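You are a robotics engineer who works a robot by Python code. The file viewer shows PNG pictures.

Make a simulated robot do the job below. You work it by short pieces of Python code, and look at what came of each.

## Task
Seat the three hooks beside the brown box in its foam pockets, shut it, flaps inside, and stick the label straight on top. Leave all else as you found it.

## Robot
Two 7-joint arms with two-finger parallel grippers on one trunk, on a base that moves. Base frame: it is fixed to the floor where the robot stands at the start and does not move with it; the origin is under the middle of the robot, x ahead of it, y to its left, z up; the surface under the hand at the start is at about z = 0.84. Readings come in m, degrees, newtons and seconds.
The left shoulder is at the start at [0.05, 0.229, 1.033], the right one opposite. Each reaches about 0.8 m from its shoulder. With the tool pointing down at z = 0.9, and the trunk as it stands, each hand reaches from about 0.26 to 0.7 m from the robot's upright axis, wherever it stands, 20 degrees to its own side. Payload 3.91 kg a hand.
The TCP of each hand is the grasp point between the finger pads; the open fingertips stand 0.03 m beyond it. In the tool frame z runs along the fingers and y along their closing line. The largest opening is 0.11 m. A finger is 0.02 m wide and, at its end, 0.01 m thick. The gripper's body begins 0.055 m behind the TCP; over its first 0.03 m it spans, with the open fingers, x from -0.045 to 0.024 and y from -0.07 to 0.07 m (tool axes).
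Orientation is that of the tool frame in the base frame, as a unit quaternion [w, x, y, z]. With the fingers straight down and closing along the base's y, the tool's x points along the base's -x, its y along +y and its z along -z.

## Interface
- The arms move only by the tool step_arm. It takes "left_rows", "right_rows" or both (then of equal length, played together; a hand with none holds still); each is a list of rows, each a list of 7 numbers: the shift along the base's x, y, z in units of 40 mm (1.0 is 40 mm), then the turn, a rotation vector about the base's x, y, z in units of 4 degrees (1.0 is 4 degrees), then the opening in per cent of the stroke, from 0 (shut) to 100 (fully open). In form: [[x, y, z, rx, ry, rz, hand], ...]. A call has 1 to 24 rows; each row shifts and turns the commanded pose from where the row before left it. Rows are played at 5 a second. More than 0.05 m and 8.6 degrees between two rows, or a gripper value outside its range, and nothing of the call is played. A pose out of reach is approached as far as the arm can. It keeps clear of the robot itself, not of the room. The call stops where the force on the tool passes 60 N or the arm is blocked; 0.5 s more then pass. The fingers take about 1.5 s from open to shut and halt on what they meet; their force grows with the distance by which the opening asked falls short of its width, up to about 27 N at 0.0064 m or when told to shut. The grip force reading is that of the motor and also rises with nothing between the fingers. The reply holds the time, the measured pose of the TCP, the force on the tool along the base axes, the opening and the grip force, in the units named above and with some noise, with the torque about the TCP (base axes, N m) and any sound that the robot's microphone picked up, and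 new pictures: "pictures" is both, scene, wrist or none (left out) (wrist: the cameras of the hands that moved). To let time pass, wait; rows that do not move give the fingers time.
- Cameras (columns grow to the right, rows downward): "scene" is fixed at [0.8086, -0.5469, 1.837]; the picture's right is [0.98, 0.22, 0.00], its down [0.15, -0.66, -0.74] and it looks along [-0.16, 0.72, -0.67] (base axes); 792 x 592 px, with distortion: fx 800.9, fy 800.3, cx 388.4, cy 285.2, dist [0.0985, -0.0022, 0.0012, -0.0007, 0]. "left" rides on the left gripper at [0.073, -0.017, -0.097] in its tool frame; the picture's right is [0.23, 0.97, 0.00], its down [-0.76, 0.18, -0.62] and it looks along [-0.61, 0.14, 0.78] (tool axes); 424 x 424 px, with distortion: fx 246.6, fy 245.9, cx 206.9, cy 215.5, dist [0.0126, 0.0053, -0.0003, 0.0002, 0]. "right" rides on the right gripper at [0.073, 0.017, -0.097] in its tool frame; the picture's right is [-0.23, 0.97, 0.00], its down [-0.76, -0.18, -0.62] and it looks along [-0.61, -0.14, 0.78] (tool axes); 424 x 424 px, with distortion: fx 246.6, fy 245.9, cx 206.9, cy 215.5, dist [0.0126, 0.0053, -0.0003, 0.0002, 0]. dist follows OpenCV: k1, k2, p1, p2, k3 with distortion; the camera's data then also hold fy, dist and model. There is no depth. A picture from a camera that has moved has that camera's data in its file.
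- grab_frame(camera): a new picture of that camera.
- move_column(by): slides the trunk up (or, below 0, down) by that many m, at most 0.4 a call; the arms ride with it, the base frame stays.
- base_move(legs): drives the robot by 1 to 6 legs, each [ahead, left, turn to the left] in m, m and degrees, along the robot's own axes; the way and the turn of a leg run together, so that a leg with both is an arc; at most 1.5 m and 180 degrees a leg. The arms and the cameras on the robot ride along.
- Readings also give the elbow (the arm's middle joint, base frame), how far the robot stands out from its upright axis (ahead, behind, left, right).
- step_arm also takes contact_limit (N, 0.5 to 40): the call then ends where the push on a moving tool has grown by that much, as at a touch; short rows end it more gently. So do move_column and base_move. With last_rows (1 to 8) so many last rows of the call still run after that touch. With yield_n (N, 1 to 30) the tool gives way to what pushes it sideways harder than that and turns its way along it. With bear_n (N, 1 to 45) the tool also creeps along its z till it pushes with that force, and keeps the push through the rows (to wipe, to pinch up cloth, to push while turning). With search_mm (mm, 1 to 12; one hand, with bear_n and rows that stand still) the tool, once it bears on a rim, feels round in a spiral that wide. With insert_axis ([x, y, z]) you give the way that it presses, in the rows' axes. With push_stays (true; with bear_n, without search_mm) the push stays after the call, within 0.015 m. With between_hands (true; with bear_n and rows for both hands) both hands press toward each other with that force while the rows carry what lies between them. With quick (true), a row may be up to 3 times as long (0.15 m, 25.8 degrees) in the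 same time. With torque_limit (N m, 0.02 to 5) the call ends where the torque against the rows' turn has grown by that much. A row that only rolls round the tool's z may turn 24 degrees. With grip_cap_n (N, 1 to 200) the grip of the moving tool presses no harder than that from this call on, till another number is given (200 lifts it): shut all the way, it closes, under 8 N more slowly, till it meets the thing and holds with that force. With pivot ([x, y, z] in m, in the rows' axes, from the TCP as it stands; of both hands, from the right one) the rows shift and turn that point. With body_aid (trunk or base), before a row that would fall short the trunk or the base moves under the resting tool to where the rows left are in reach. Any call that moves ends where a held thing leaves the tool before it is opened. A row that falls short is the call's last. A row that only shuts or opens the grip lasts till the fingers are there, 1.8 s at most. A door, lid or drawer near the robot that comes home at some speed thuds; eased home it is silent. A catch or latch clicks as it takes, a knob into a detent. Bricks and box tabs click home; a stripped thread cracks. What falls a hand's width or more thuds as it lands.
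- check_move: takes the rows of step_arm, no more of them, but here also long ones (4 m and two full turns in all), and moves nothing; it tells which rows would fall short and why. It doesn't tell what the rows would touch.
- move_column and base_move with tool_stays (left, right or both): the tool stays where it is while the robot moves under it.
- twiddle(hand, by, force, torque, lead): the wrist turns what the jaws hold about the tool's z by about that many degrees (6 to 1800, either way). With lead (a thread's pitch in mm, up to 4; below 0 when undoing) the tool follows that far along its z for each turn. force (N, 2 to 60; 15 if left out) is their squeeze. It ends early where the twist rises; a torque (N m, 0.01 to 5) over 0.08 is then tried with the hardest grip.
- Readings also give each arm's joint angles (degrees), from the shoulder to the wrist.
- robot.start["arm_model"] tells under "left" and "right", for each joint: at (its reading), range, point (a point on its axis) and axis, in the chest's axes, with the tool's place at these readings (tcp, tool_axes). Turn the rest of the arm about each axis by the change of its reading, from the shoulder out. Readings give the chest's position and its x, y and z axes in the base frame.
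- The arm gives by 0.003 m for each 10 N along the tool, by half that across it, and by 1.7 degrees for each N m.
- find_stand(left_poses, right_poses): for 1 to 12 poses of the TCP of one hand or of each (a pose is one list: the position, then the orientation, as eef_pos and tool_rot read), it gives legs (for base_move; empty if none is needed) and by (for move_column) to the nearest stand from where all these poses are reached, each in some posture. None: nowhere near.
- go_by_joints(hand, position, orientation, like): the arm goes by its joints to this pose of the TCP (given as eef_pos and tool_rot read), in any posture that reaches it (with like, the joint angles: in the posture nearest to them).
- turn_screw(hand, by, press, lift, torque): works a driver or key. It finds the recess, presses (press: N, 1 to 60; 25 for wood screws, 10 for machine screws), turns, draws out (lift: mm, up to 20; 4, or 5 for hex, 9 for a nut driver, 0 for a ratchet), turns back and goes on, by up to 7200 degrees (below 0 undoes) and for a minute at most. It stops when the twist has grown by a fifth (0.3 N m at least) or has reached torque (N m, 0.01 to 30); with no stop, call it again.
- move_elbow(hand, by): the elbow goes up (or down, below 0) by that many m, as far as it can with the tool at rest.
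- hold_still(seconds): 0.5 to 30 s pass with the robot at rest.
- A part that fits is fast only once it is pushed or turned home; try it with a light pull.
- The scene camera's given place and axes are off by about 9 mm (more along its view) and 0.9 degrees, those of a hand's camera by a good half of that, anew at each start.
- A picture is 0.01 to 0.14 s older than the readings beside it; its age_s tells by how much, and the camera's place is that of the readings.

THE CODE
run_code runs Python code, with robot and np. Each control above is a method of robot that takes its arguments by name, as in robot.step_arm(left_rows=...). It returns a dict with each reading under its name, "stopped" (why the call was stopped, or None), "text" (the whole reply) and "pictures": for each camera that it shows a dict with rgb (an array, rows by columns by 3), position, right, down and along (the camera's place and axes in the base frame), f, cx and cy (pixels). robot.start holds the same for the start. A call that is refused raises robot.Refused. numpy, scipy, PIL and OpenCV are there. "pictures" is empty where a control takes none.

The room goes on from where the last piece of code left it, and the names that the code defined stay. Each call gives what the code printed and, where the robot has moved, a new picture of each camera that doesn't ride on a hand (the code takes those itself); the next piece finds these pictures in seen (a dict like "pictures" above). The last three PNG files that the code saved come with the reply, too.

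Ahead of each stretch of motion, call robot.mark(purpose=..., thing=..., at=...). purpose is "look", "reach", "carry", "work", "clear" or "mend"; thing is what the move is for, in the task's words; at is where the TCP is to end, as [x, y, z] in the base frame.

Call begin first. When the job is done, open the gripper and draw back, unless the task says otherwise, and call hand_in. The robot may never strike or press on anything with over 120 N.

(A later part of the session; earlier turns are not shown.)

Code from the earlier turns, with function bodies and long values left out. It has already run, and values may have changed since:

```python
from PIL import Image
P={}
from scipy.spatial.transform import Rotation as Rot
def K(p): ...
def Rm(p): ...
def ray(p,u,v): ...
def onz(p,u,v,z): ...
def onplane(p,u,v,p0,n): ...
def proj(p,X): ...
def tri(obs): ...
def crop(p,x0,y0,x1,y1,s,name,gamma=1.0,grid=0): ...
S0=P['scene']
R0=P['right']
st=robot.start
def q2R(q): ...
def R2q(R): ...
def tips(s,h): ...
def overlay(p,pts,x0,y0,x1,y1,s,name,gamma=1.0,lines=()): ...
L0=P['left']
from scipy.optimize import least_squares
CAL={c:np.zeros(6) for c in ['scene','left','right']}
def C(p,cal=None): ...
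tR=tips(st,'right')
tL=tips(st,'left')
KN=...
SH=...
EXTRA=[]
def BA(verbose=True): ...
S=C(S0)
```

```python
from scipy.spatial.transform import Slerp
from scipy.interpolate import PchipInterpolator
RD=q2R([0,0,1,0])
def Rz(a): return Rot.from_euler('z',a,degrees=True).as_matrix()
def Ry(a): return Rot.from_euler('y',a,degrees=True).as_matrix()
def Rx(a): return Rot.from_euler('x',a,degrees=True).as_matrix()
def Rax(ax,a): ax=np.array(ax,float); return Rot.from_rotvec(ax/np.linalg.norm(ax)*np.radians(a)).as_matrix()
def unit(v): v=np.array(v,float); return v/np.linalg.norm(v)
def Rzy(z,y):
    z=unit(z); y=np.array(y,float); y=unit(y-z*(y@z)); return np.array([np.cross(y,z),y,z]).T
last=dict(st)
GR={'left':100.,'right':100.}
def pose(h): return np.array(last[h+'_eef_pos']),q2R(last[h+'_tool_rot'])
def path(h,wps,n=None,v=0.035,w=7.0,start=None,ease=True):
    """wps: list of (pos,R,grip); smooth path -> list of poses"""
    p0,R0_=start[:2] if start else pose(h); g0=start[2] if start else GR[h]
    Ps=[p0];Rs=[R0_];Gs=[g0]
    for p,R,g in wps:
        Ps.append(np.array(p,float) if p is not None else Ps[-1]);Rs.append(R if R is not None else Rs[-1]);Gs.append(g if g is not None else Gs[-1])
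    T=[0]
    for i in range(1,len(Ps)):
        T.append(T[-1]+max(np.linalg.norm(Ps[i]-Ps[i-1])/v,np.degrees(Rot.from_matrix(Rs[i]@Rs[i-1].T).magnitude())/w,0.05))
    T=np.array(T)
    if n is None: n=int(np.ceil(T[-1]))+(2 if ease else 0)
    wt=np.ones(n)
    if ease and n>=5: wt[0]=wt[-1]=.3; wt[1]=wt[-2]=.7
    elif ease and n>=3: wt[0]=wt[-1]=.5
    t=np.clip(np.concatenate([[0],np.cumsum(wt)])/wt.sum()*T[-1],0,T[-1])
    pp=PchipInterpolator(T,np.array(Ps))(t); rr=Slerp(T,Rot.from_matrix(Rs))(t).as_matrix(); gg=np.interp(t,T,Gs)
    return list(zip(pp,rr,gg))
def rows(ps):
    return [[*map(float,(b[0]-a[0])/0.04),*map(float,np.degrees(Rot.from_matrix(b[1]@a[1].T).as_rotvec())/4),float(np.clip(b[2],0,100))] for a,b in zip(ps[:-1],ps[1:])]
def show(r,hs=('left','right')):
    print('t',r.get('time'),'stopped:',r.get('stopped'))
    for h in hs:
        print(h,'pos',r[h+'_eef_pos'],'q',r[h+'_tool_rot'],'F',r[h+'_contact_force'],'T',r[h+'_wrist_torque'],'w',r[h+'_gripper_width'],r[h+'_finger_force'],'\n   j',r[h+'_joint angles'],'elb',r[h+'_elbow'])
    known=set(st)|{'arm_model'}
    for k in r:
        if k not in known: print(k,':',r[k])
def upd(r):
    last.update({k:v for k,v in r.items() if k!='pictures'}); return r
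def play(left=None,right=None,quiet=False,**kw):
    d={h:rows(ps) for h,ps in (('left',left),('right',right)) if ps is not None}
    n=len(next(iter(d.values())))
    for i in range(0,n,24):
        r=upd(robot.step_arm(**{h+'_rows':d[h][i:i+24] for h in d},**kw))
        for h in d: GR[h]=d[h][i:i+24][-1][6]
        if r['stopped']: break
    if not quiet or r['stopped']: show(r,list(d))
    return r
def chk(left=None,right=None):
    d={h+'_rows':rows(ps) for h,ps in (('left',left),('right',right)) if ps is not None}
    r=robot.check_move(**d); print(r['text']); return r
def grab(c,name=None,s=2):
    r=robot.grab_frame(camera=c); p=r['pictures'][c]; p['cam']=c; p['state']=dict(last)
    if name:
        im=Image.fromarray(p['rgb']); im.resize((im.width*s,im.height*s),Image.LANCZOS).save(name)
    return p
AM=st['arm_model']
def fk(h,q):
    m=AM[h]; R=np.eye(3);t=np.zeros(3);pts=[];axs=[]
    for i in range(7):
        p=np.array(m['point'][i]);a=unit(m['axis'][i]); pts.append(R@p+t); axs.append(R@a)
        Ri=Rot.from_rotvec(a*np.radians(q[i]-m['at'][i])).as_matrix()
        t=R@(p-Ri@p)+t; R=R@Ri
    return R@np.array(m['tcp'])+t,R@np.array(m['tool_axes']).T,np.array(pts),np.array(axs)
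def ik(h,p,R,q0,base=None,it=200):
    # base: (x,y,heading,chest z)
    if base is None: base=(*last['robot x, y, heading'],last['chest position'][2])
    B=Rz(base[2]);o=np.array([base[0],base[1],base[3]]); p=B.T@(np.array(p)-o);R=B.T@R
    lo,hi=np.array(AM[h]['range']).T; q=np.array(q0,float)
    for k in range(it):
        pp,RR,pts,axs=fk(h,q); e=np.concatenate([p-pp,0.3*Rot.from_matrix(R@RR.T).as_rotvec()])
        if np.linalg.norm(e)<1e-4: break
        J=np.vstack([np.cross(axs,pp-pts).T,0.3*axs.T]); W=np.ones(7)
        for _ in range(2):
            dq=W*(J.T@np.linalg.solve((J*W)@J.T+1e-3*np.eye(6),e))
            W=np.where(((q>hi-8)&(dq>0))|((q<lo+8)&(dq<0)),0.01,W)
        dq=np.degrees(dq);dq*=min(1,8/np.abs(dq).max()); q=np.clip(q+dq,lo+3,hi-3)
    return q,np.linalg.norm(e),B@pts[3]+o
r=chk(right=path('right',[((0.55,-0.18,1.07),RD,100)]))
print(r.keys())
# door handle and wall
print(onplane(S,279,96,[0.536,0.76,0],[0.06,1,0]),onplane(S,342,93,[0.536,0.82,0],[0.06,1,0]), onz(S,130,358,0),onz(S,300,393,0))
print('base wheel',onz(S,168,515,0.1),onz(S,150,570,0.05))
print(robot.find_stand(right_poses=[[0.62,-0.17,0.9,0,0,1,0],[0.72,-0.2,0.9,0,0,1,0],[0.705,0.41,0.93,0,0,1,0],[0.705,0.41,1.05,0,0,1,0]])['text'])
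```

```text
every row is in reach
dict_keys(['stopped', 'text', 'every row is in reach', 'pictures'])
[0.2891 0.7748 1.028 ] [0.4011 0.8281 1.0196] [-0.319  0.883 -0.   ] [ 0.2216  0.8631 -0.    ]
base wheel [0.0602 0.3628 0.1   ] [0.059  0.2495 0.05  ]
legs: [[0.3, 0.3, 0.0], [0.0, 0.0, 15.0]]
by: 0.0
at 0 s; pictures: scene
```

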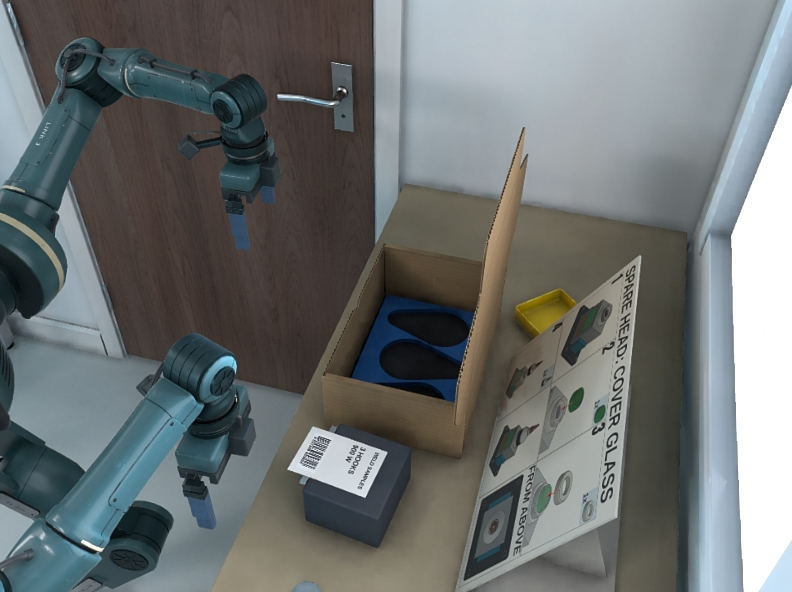

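```python
robot.mark(purpose='reach',thing='hooks',at=[0.56,-0.17,1.06])
r=play(right=path('right',[((0.56,-0.17,1.06),RD,100)]))
R1=grab('right','a.png',3)
```

```text
t 2.1 stopped: None
right pos [0.5598, -0.1722, 1.0594] q [0.001, 0.0, 1.0, 0.0] F [-0.9, 0.4, -0.3] T [-0.01, -0.01, 0.03] w 0.1099 0.0 
   j [113.5, 21.7, -91.2, 56.4, -75.5, 108.2, -143.2] elb [0.322, -0.3275, 1.1503]
right joints allow a turn about the tool's z of : [320.0, -30.0]
at 2 s; pictures: scene, a.png
```

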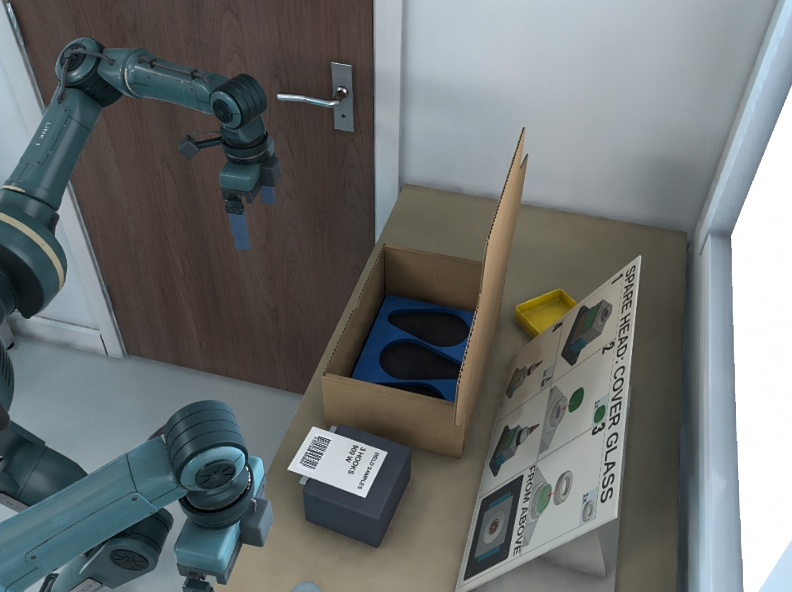

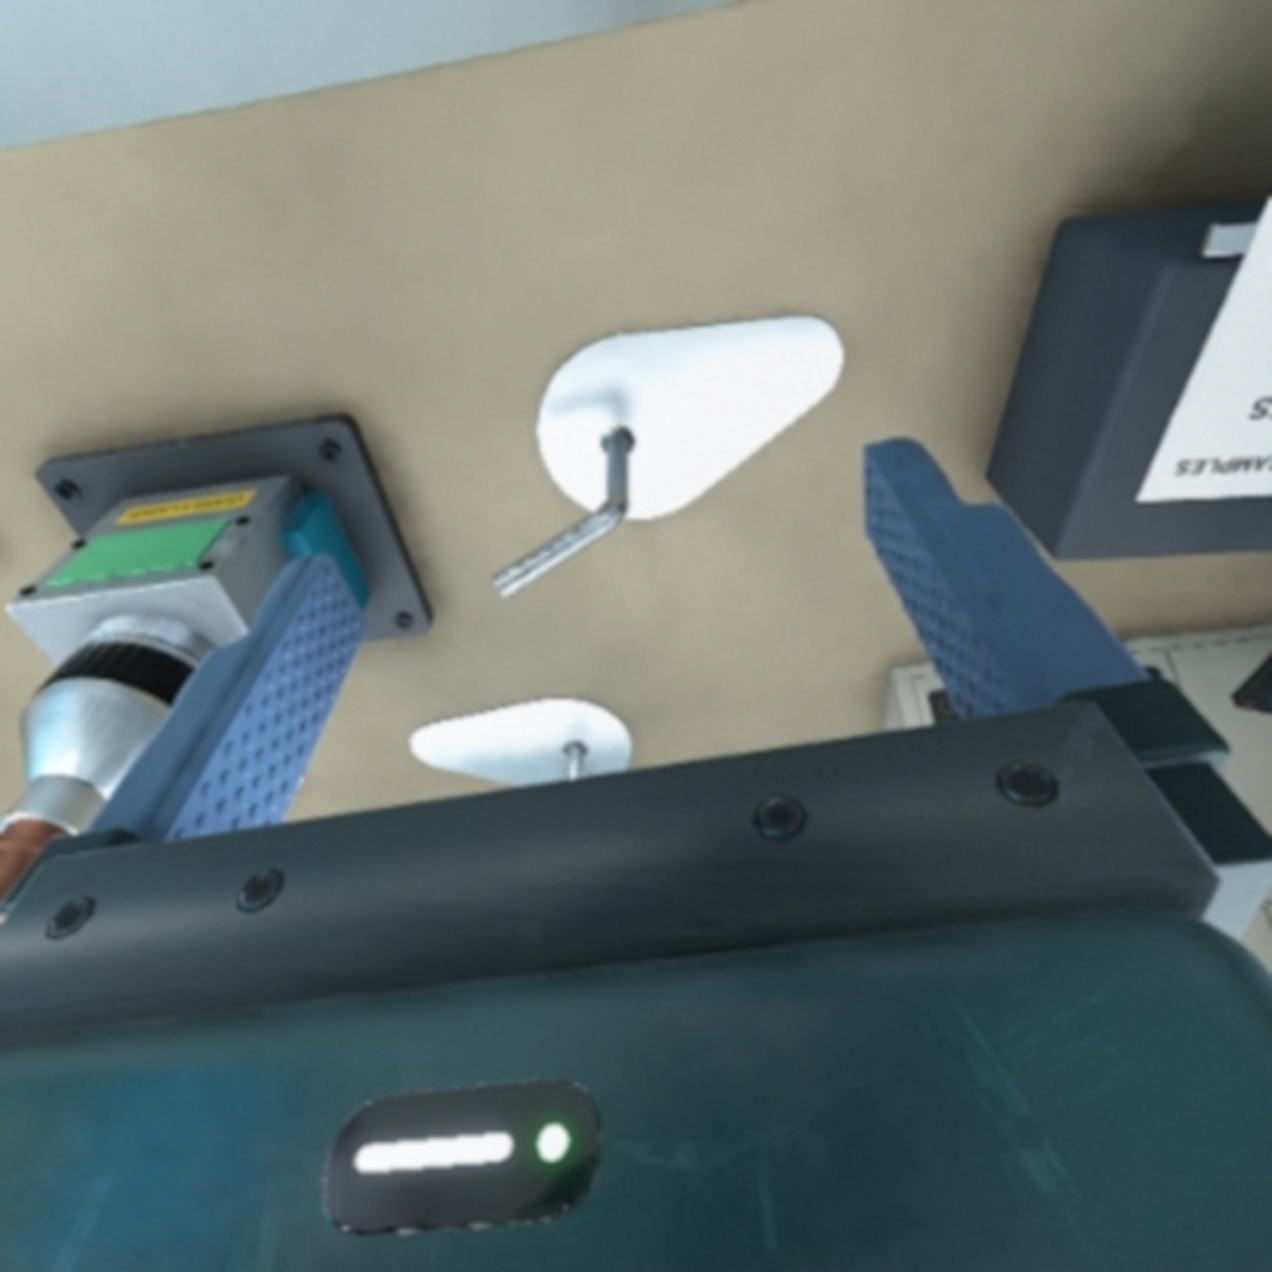

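```python
crop(R1,120,90,300,280,7,'a.png',1,20)
crop(R1,290,50,424,250,6,'b.png',1,20)
c=C(R1)
for n,(u,v) in dict(h1post=(206,146),h1tip=(281,118),h2post=(191,249),h2tip=(137,247),h2big=(210,249),head1=(116,138),head2=(143,209),head3=(12,155),sign=(297,222),blk=(354,72),blk2=(329,158)).items():
    print(n,onz(c,u,v,0.842))
```

```text
h1post [ 0.6177 -0.177   0.842 ]
h1tip [ 0.6026 -0.0758  0.842 ]
h2post [ 0.8101 -0.2495  0.842 ]
h2tip [ 0.7822 -0.3462  0.842 ]
h2big [ 0.8182 -0.2146  0.842 ]
head1 [ 0.5805 -0.2916  0.842 ]
head2 [ 0.7006 -0.3017  0.842 ]
head3 [ 0.5722 -0.4417  0.842 ]
sign [ 0.7861 -0.0547  0.842 ]
blk [0.5697 0.0065 0.842 ]
blk2 [ 0.6739 -0.0115  0.842 ]
at 2 s; pictures: a.png, b.png
```

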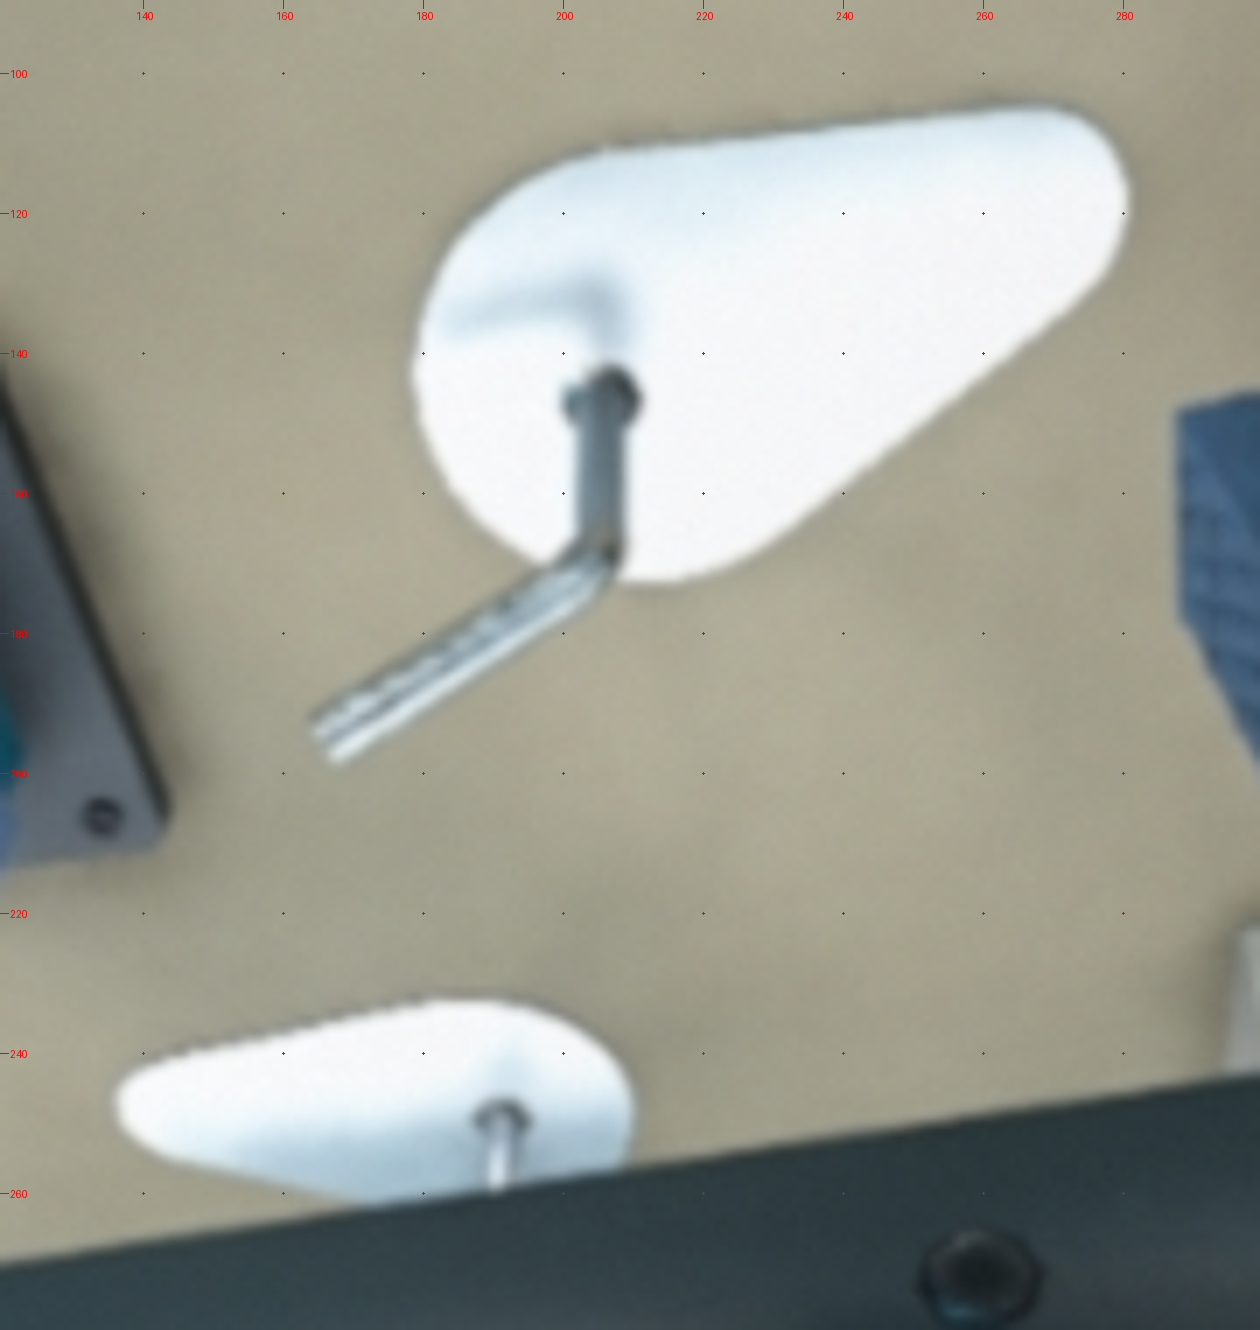

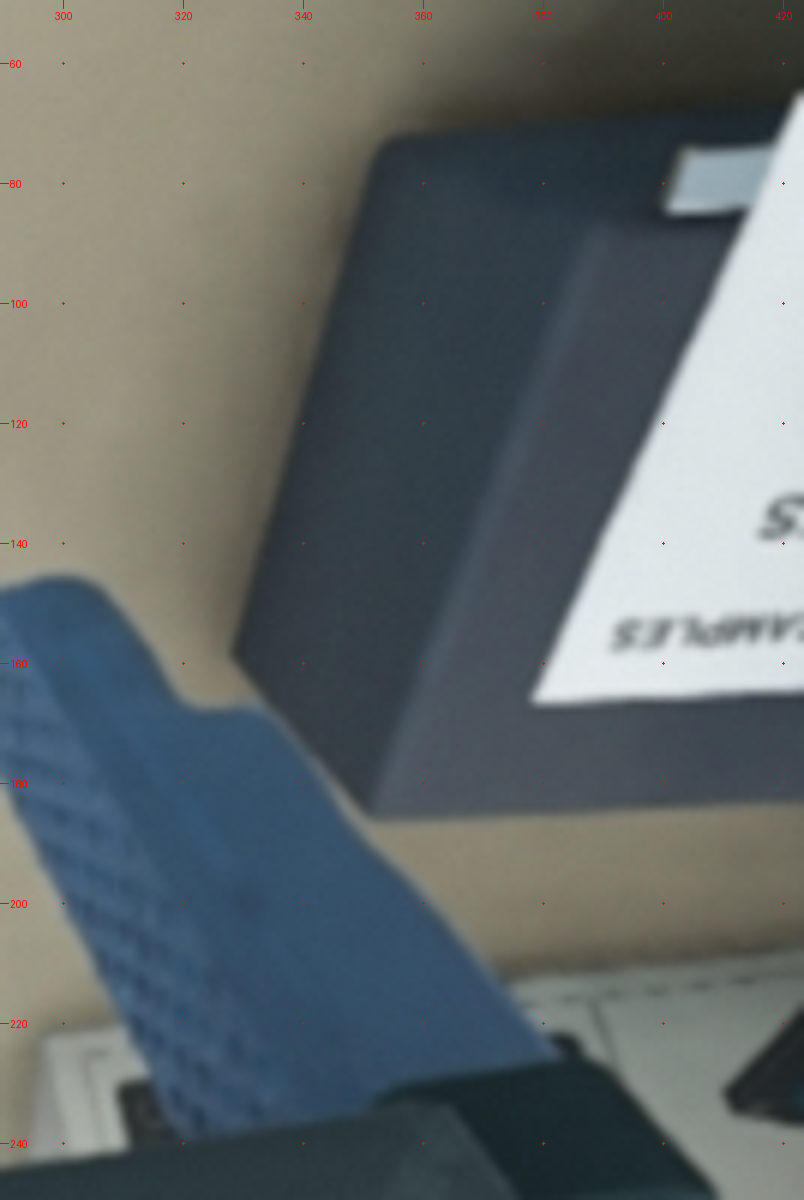

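```python
S1=grab('scene')
crop(S0,0,380,240,592,5,'a.png',0.6,20)
crop(S1,0,380,240,592,5,'b.png',0.6,20)
for y in (-0.1,-0.07,-0.04,0,0.04,0.07,0.1):
    print(y,onplane(S,130,559,[0,y,0],[0,1,0]),onplane(S,172,520,[0,y,0],[0,1,0]),onplane(S,148,501,[0,y,0],[0,1,0]))
print(last['stands out'])
```

```text
-0.1 [ 0.3668 -0.1     0.8537] [ 0.4465 -0.1     0.9736] [ 0.4232 -0.1     1.0061]
-0.07 [ 0.3368 -0.07    0.7876] [ 0.4219 -0.07    0.9157] [ 0.397  -0.07    0.9504]
-0.04 [ 0.3068 -0.04    0.7216] [ 0.3973 -0.04    0.8578] [ 0.3708 -0.04    0.8947]
0 [0.2667 0.     0.6335] [0.3644 0.     0.7805] [0.3359 0.     0.8204]
0.04 [0.2267 0.04   0.5455] [0.3316 0.04   0.7033] [0.301  0.04   0.7461]
0.07 [0.1967 0.07   0.4794] [0.307  0.07   0.6454] [0.2748 0.07   0.6904]
0.1 [0.1667 0.1    0.4134] [0.2824 0.1    0.5875] [0.2486 0.1    0.6347]
[0.607, 0.295, 0.558, 0.387]
at 2 s; pictures: a.png, b.png
```

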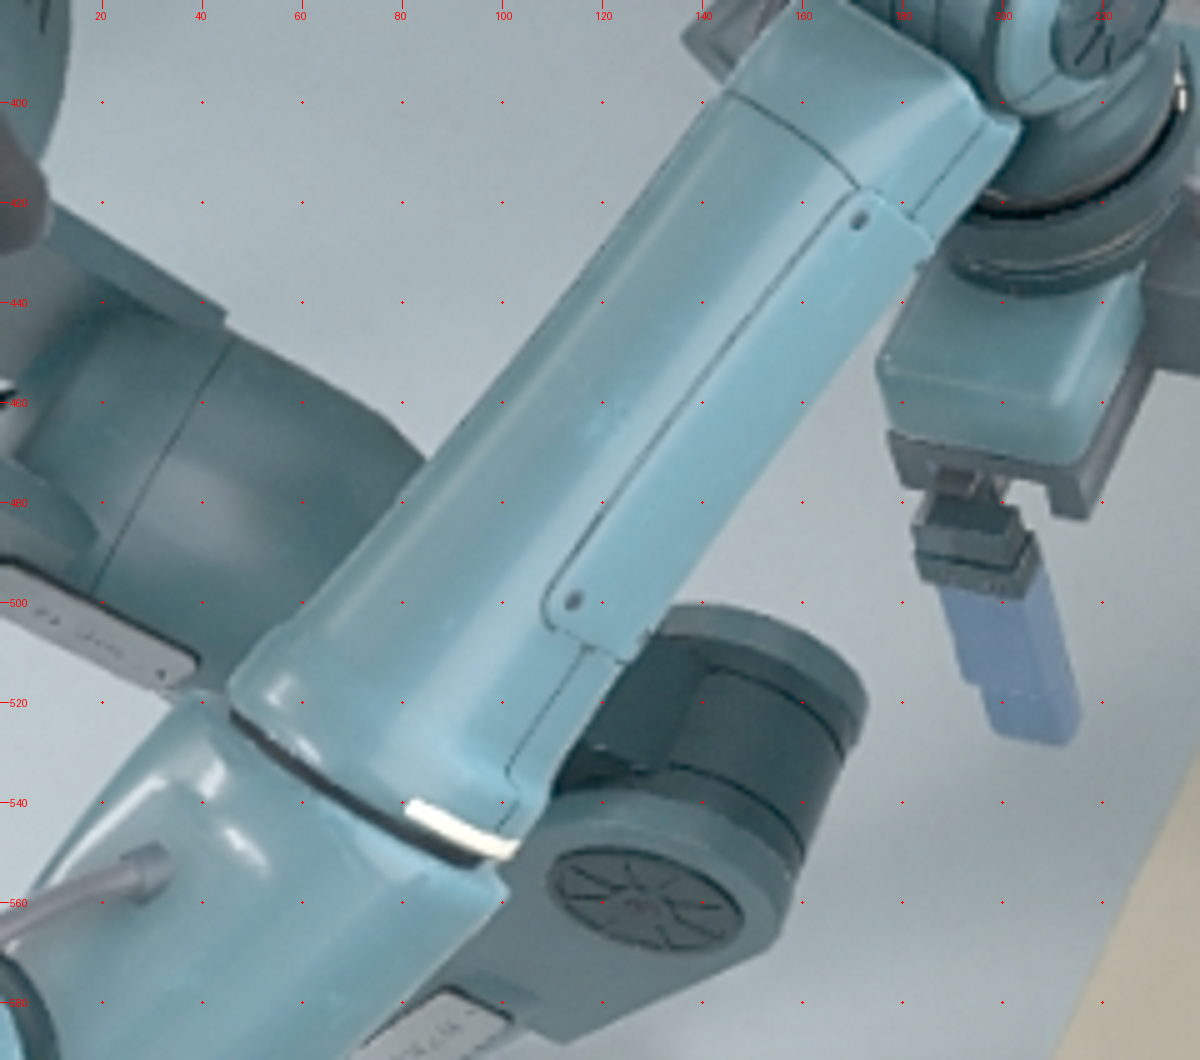

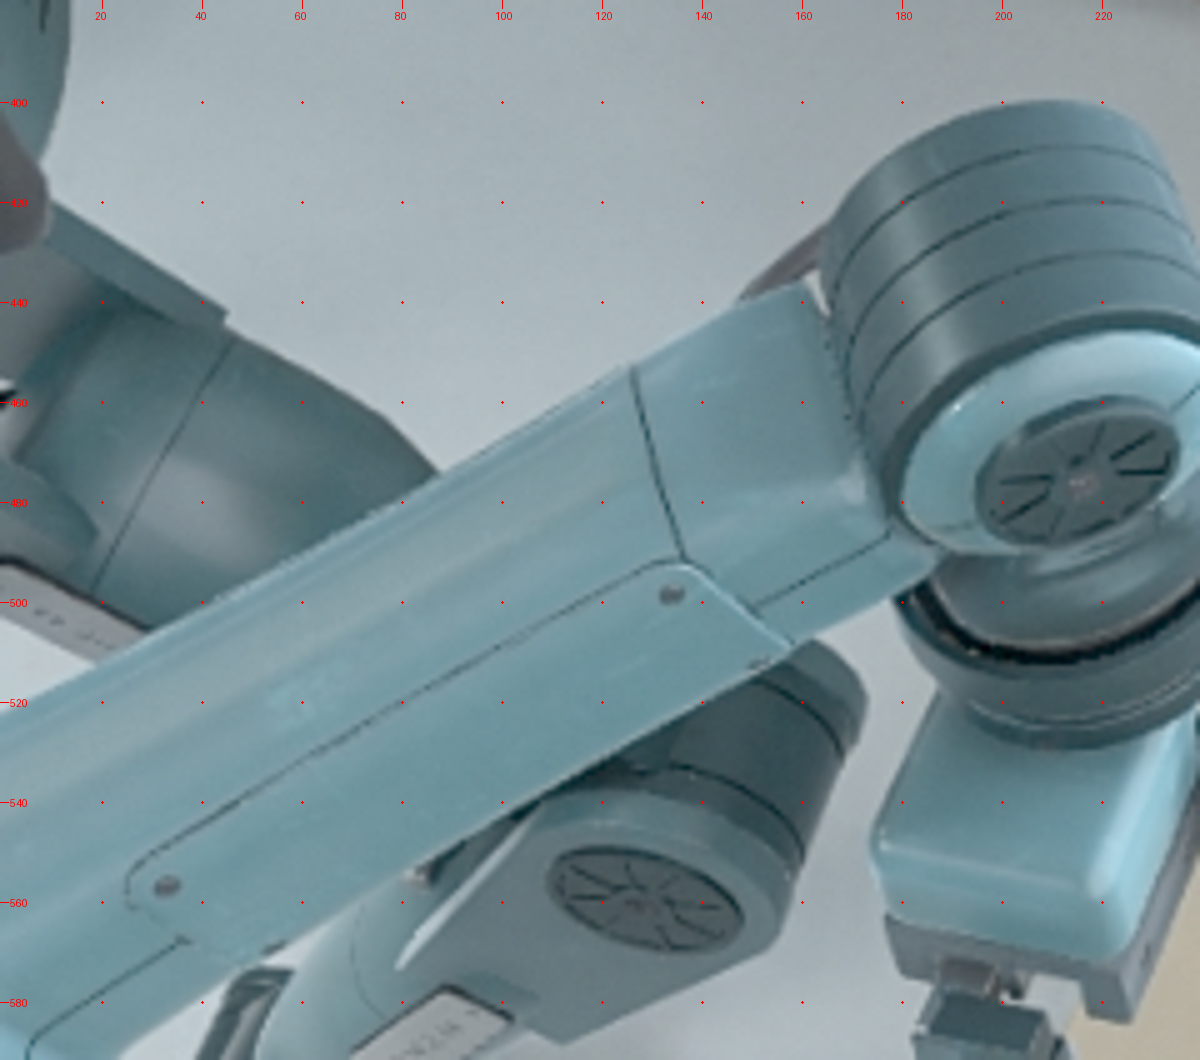

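```python
print([onz(C(L0),u,0,0.1)[:2] for u in (0,50,100,150,200,300)])
print([onz(C(R0),u,0,0.1)[:2] for u in (0,100,200,300,400)])
print('bulge',[onplane(S,80,464,[0,y,0],[0,1,0]) for y in (0,0.04,0.07)])
print('edge',[onz(C(L0),u,v,0.84) for u,v in [(110,168),(290,214),(419,247)]],[onz(C(R1),u,v,0.84) for u,v in [(0,50),(240,2)]])
# spare head axis
hc=(onz(c,143,209,.845)+onz(c,12,155,.845))/2; print(hc,[ (z,proj(c,[hc[0],hc[1],z])[0].round()) for z in (0.9,0.95,1.0,1.03)])
# hook rod
pb=onz(c,205.5,146.5,0.842); ax=unit(onz(c,268,118,0.842)-pb); n=np.cross(ax,[0,0,1]); print(pb,ax)
print(onplane(c,205.3,169,pb,n),onplane(c,165.5,196,pb,n))
```

```text
[array([ 0.4321, -0.2762]), array([ 0.3927, -0.1249]), array([0.3541, 0.0282]), array([0.3162, 0.1823]), array([0.2792, 0.3368]), array([0.2078, 0.6457])]
[array([ 0.2459, -0.5846]), array([ 0.3037, -0.2989]), array([ 0.3661, -0.0091]), array([0.432, 0.281]), array([0.5008, 0.5678])]
bulge [array([0.2502, 0.    , 0.8842]), array([0.209 , 0.04  , 0.8146]), array([0.178 , 0.07  , 0.7624])]
edge [array([0.5037, 0.2777, 0.84  ]), array([0.5208, 0.5554, 0.84  ]), array([0.5367, 0.8048, 0.84  ])] [array([ 0.4653, -0.37  ,  0.84  ]), array([ 0.4813, -0.1117,  0.84  ])]
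[ 0.635  -0.3696  0.845 ] [(0.9, array([ 67., 206.])), (0.95, array([ 49., 232.])), (1.0, array([ 24., 265.])), (1.03, array([  5., 291.]))]
[ 0.6183 -0.1778  0.842 ] [-0.2199  0.9755  0.    ]
[ 0.6184 -0.1782  0.9059] [ 0.6295 -0.2276  0.9298]
at 2 s; pictures: none, as the robot has not moved
```

```python
robot.mark(purpose='reach',thing='hooks',at=[0.68,-0.17,1.06])
r=upd(robot.base_move(legs=[[0.12,0,0]])); show(r); print(r['robot x, y, heading'],r['chest position'],r['stands out'])
R2=grab('right','a.png',3); L2=grab('left','b.png',3); S2=grab('scene')
```

```text
t 3.6 stopped: None
left pos [0.4996, 0.3893, 1.0562] q [0.0, 0.0, 1.0, 0.0] F [-0.9, -0.1, -0.4] T [-0.02, -0.03, 0.01] w 0.1102 0.1 
   j [-10.3, 122.3, 26.2, 99.7, 123.8, -96.6, 22.3] elb [0.2175, 0.4846, 1.1993]
right pos [0.6789, -0.1697, 1.0583] q [0.001, -0.001, 1.0, 0.0] F [0.5, -0.3, 0.0] T [-0.01, 0.07, 0.0] w 0.1099 0.1 
   j [113.5, 21.7, -91.2, 56.5, -75.5, 108.2, -143.1] elb [0.44, -0.326, 1.149]
[0.1175, -0.0019, 0.1] [0.1201, -0.0001, 1.0326] [0.607, 0.295, 0.558, 0.387]
at 4 s; pictures: scene, a.png, b.png
```

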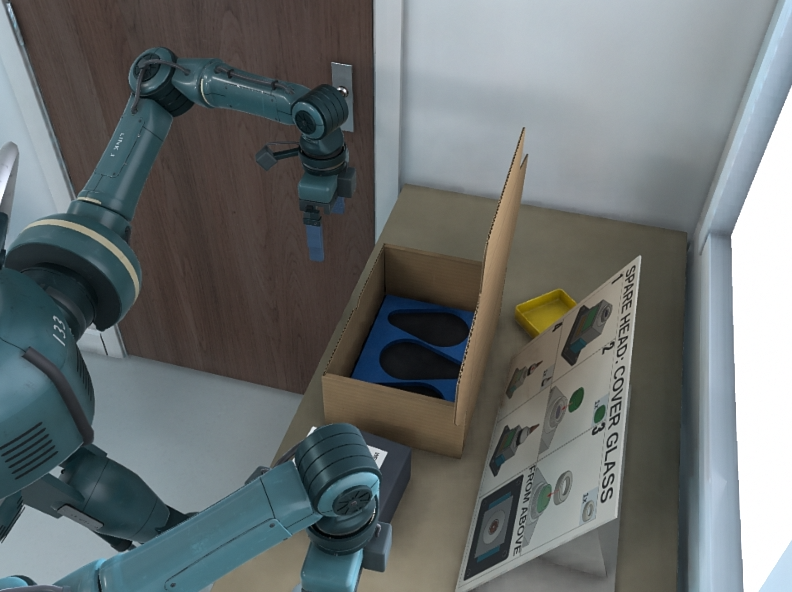

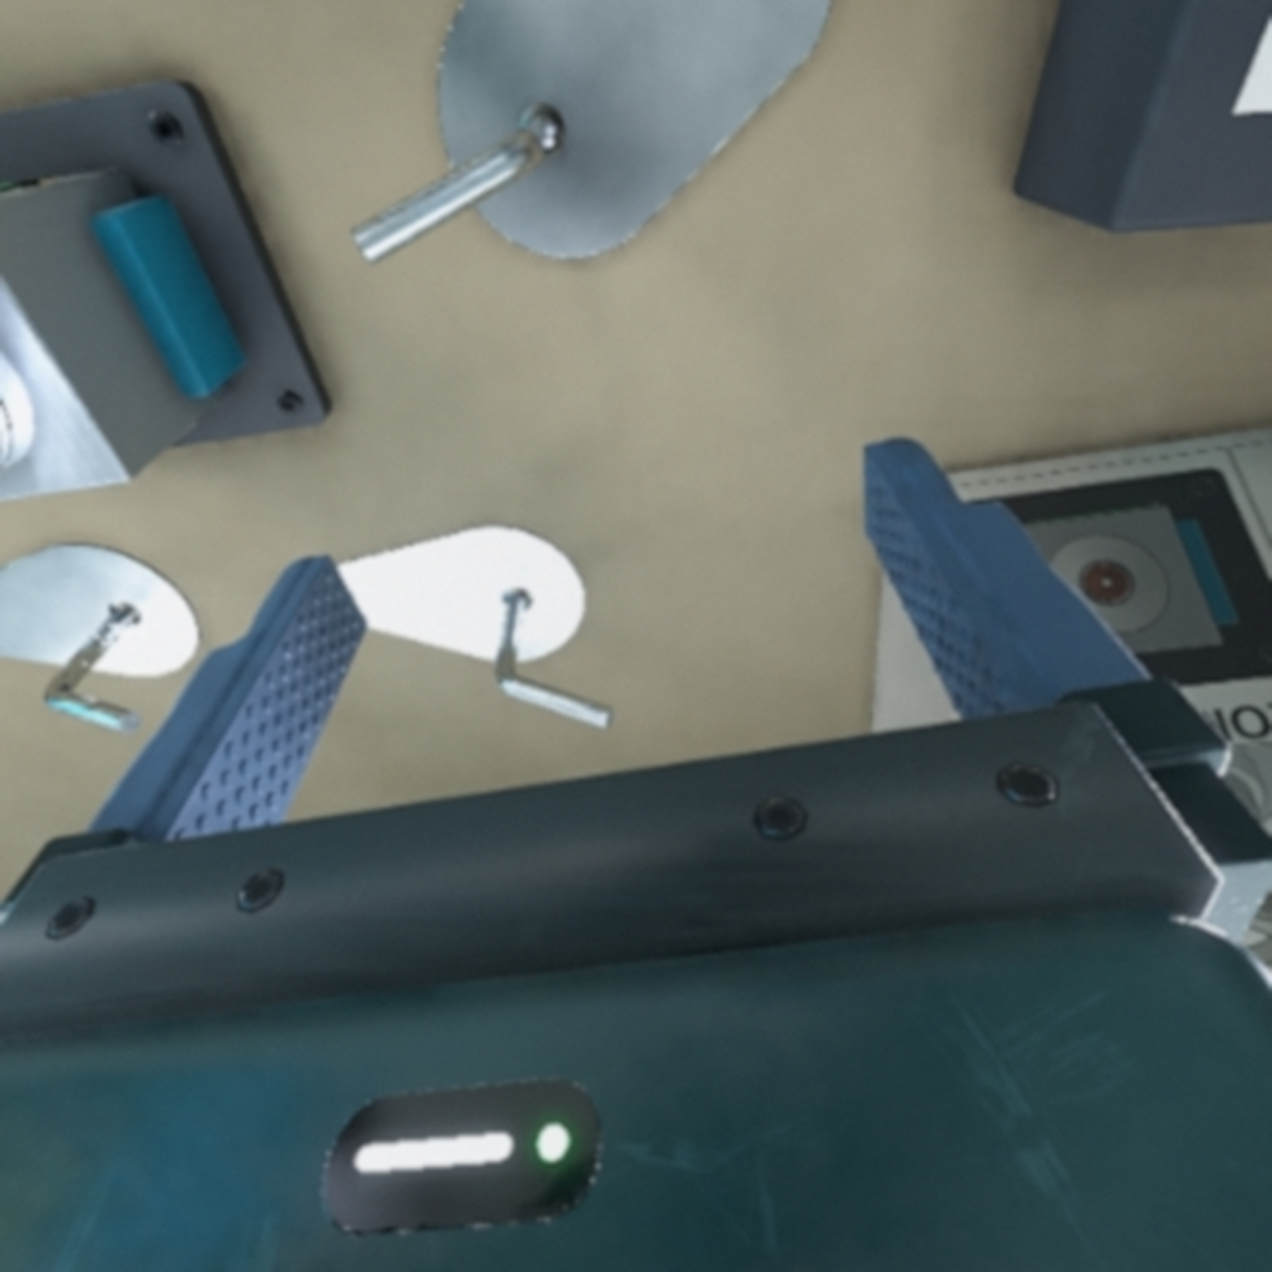

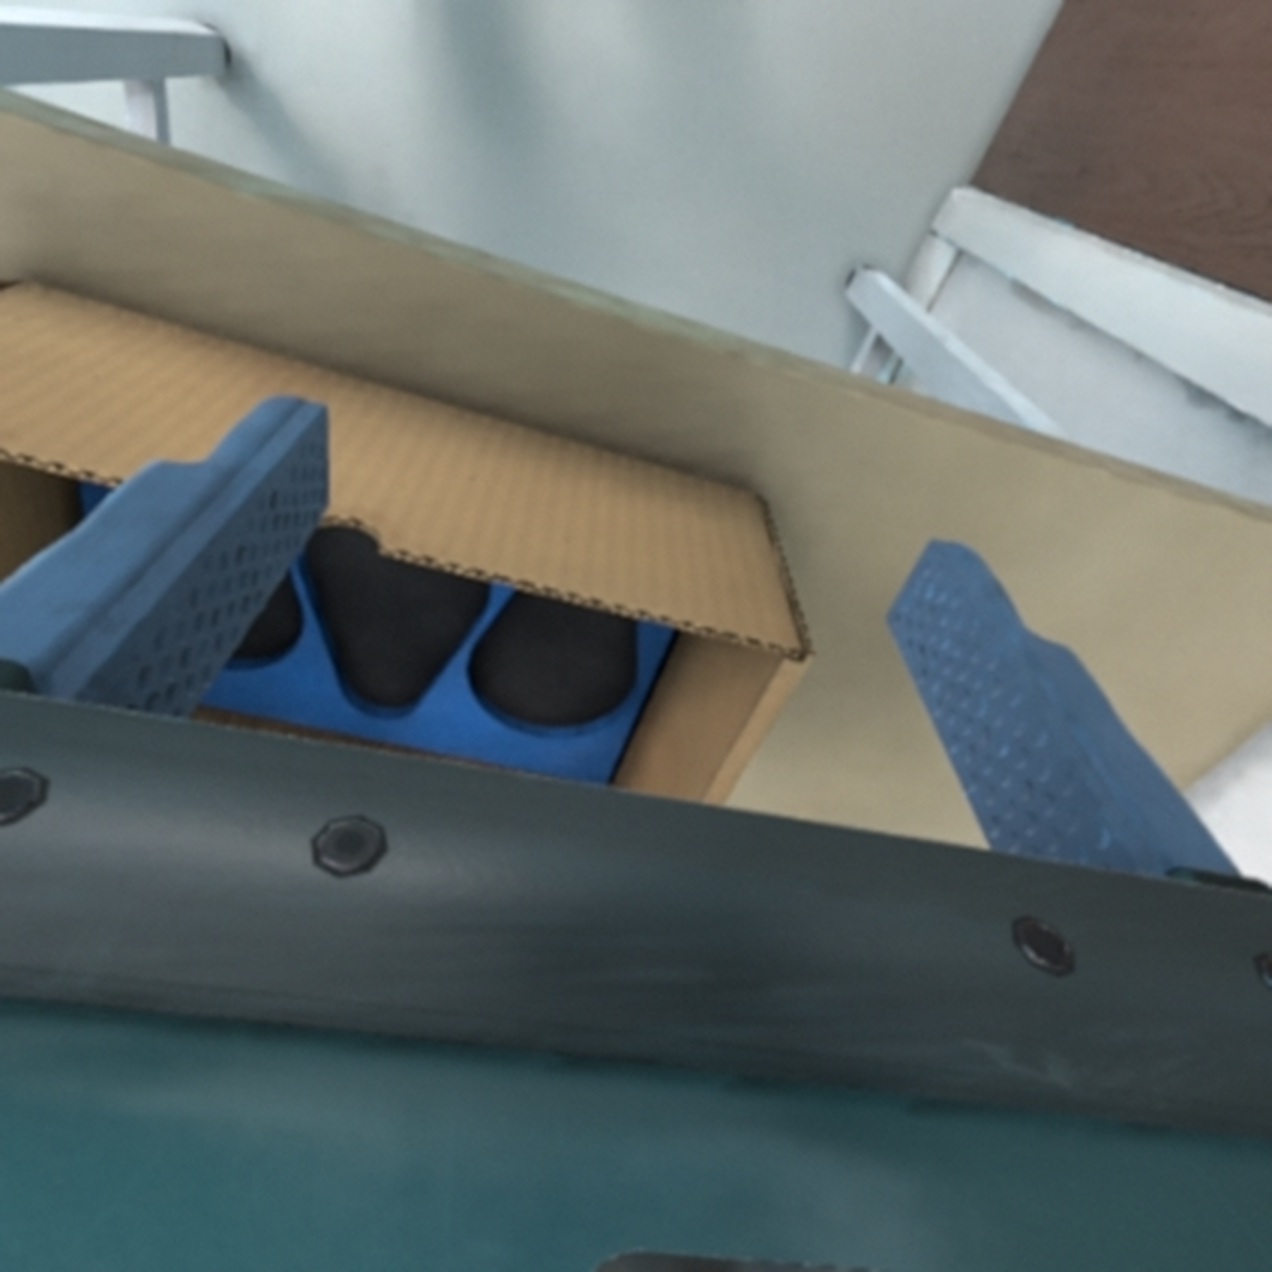

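```python
crop(R2,0,0,220,260,6,'a.png',1,20)
crop(L2,0,80,290,290,5,'b.png',0.8,20)
overlay(C(S2),tips(last,'left'),280,170,400,290,8,'c.png')
```

```text
at 4 s; pictures: a.png, b.png, c.png
```

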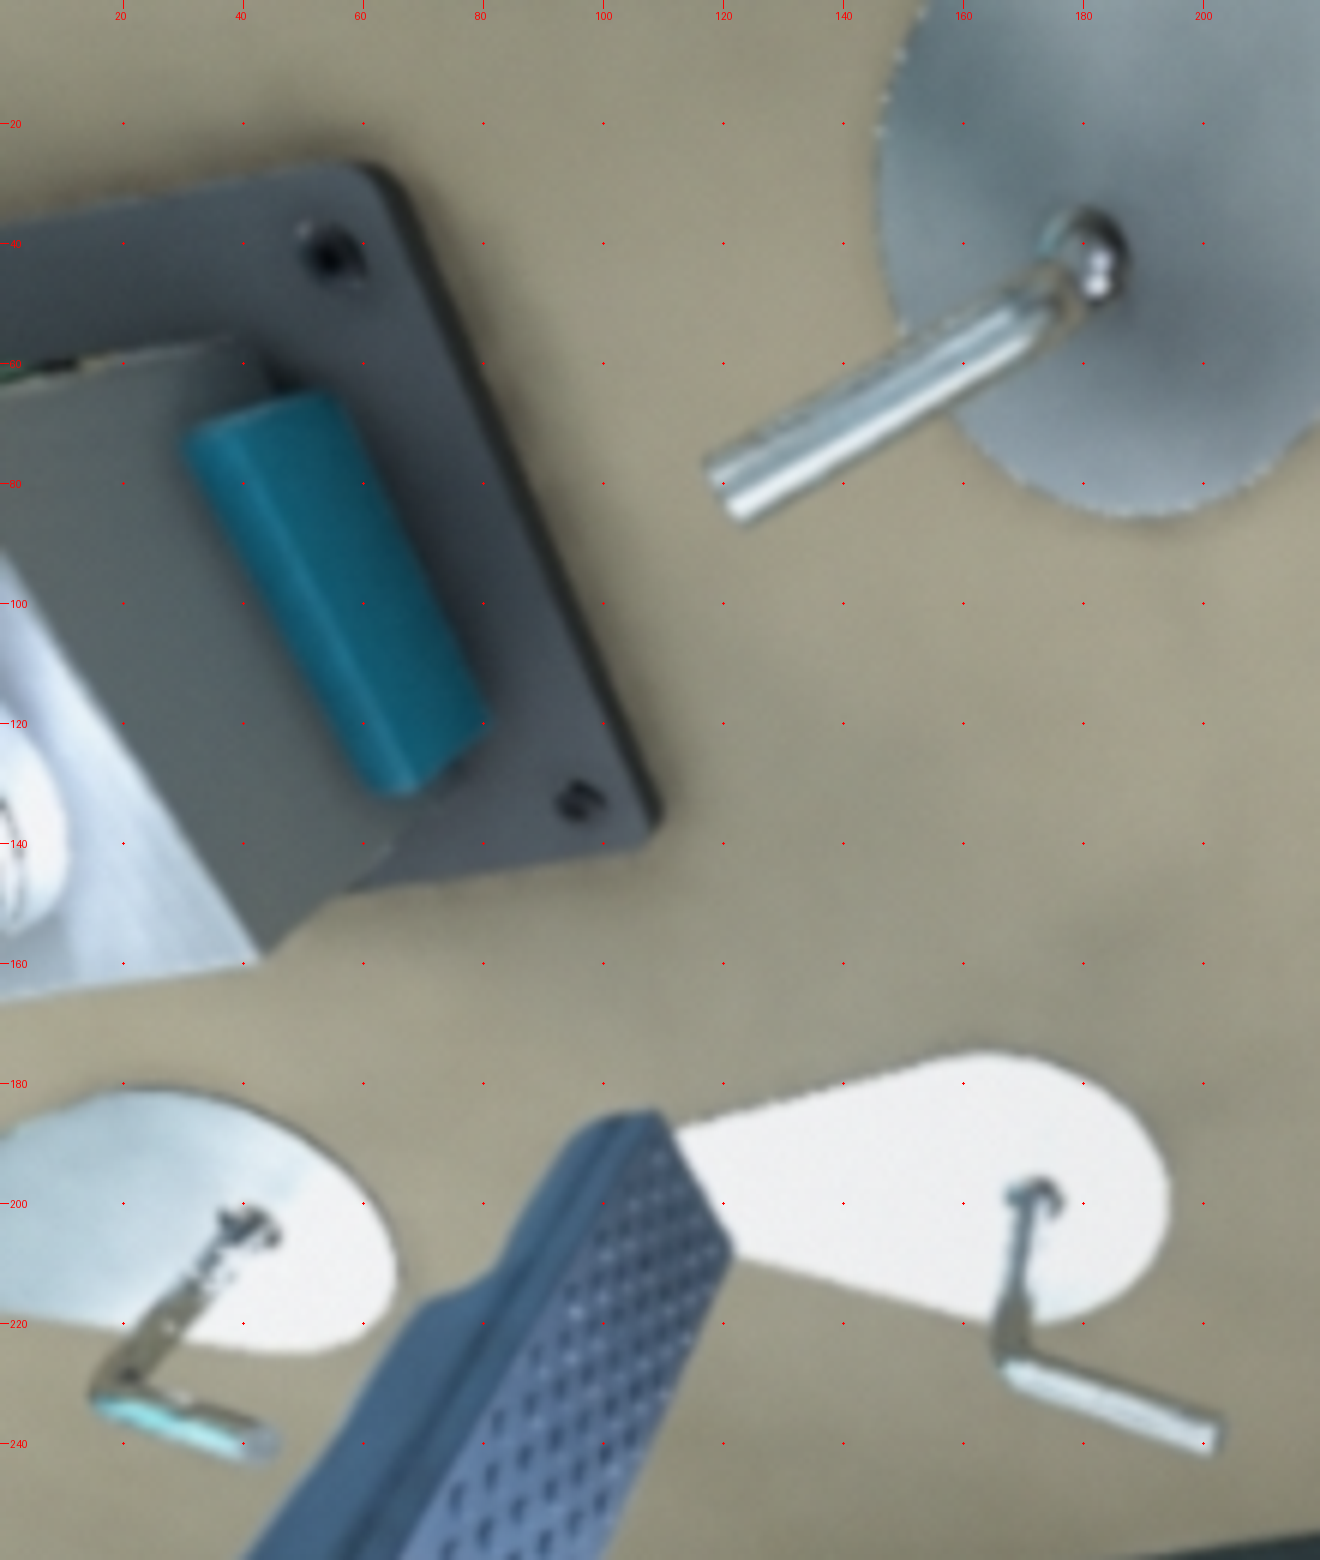

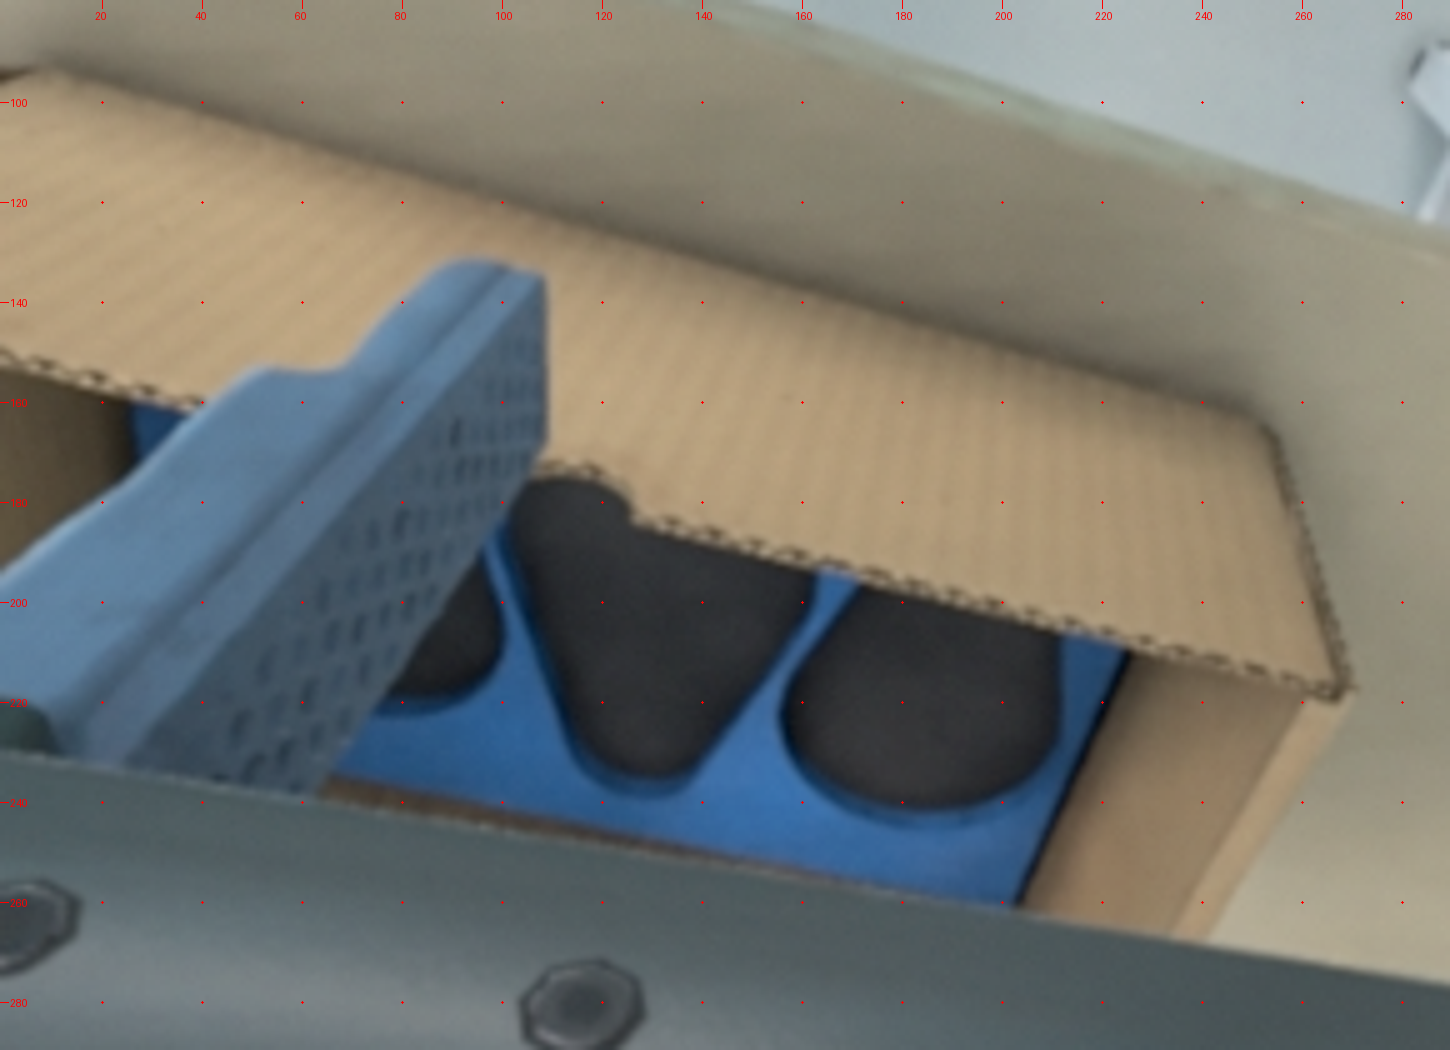

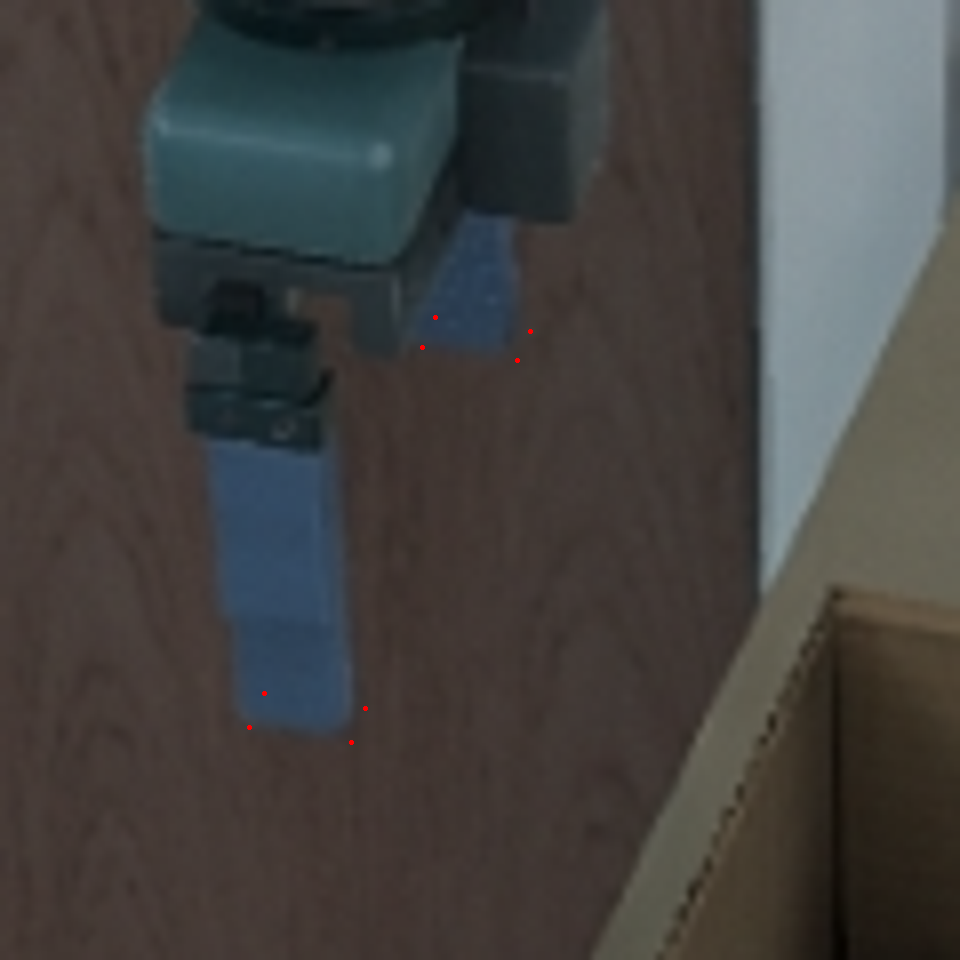

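```python
crop(R1,0,120,160,240,7,'a.png',1,20)
crop(R2,300,0,424,230,6,'b.png',1,20)
crop(S0,440,470,560,592,7,'c.png',0.8,20)
```

```text
at 4 s; pictures: a.png, b.png, c.png
```

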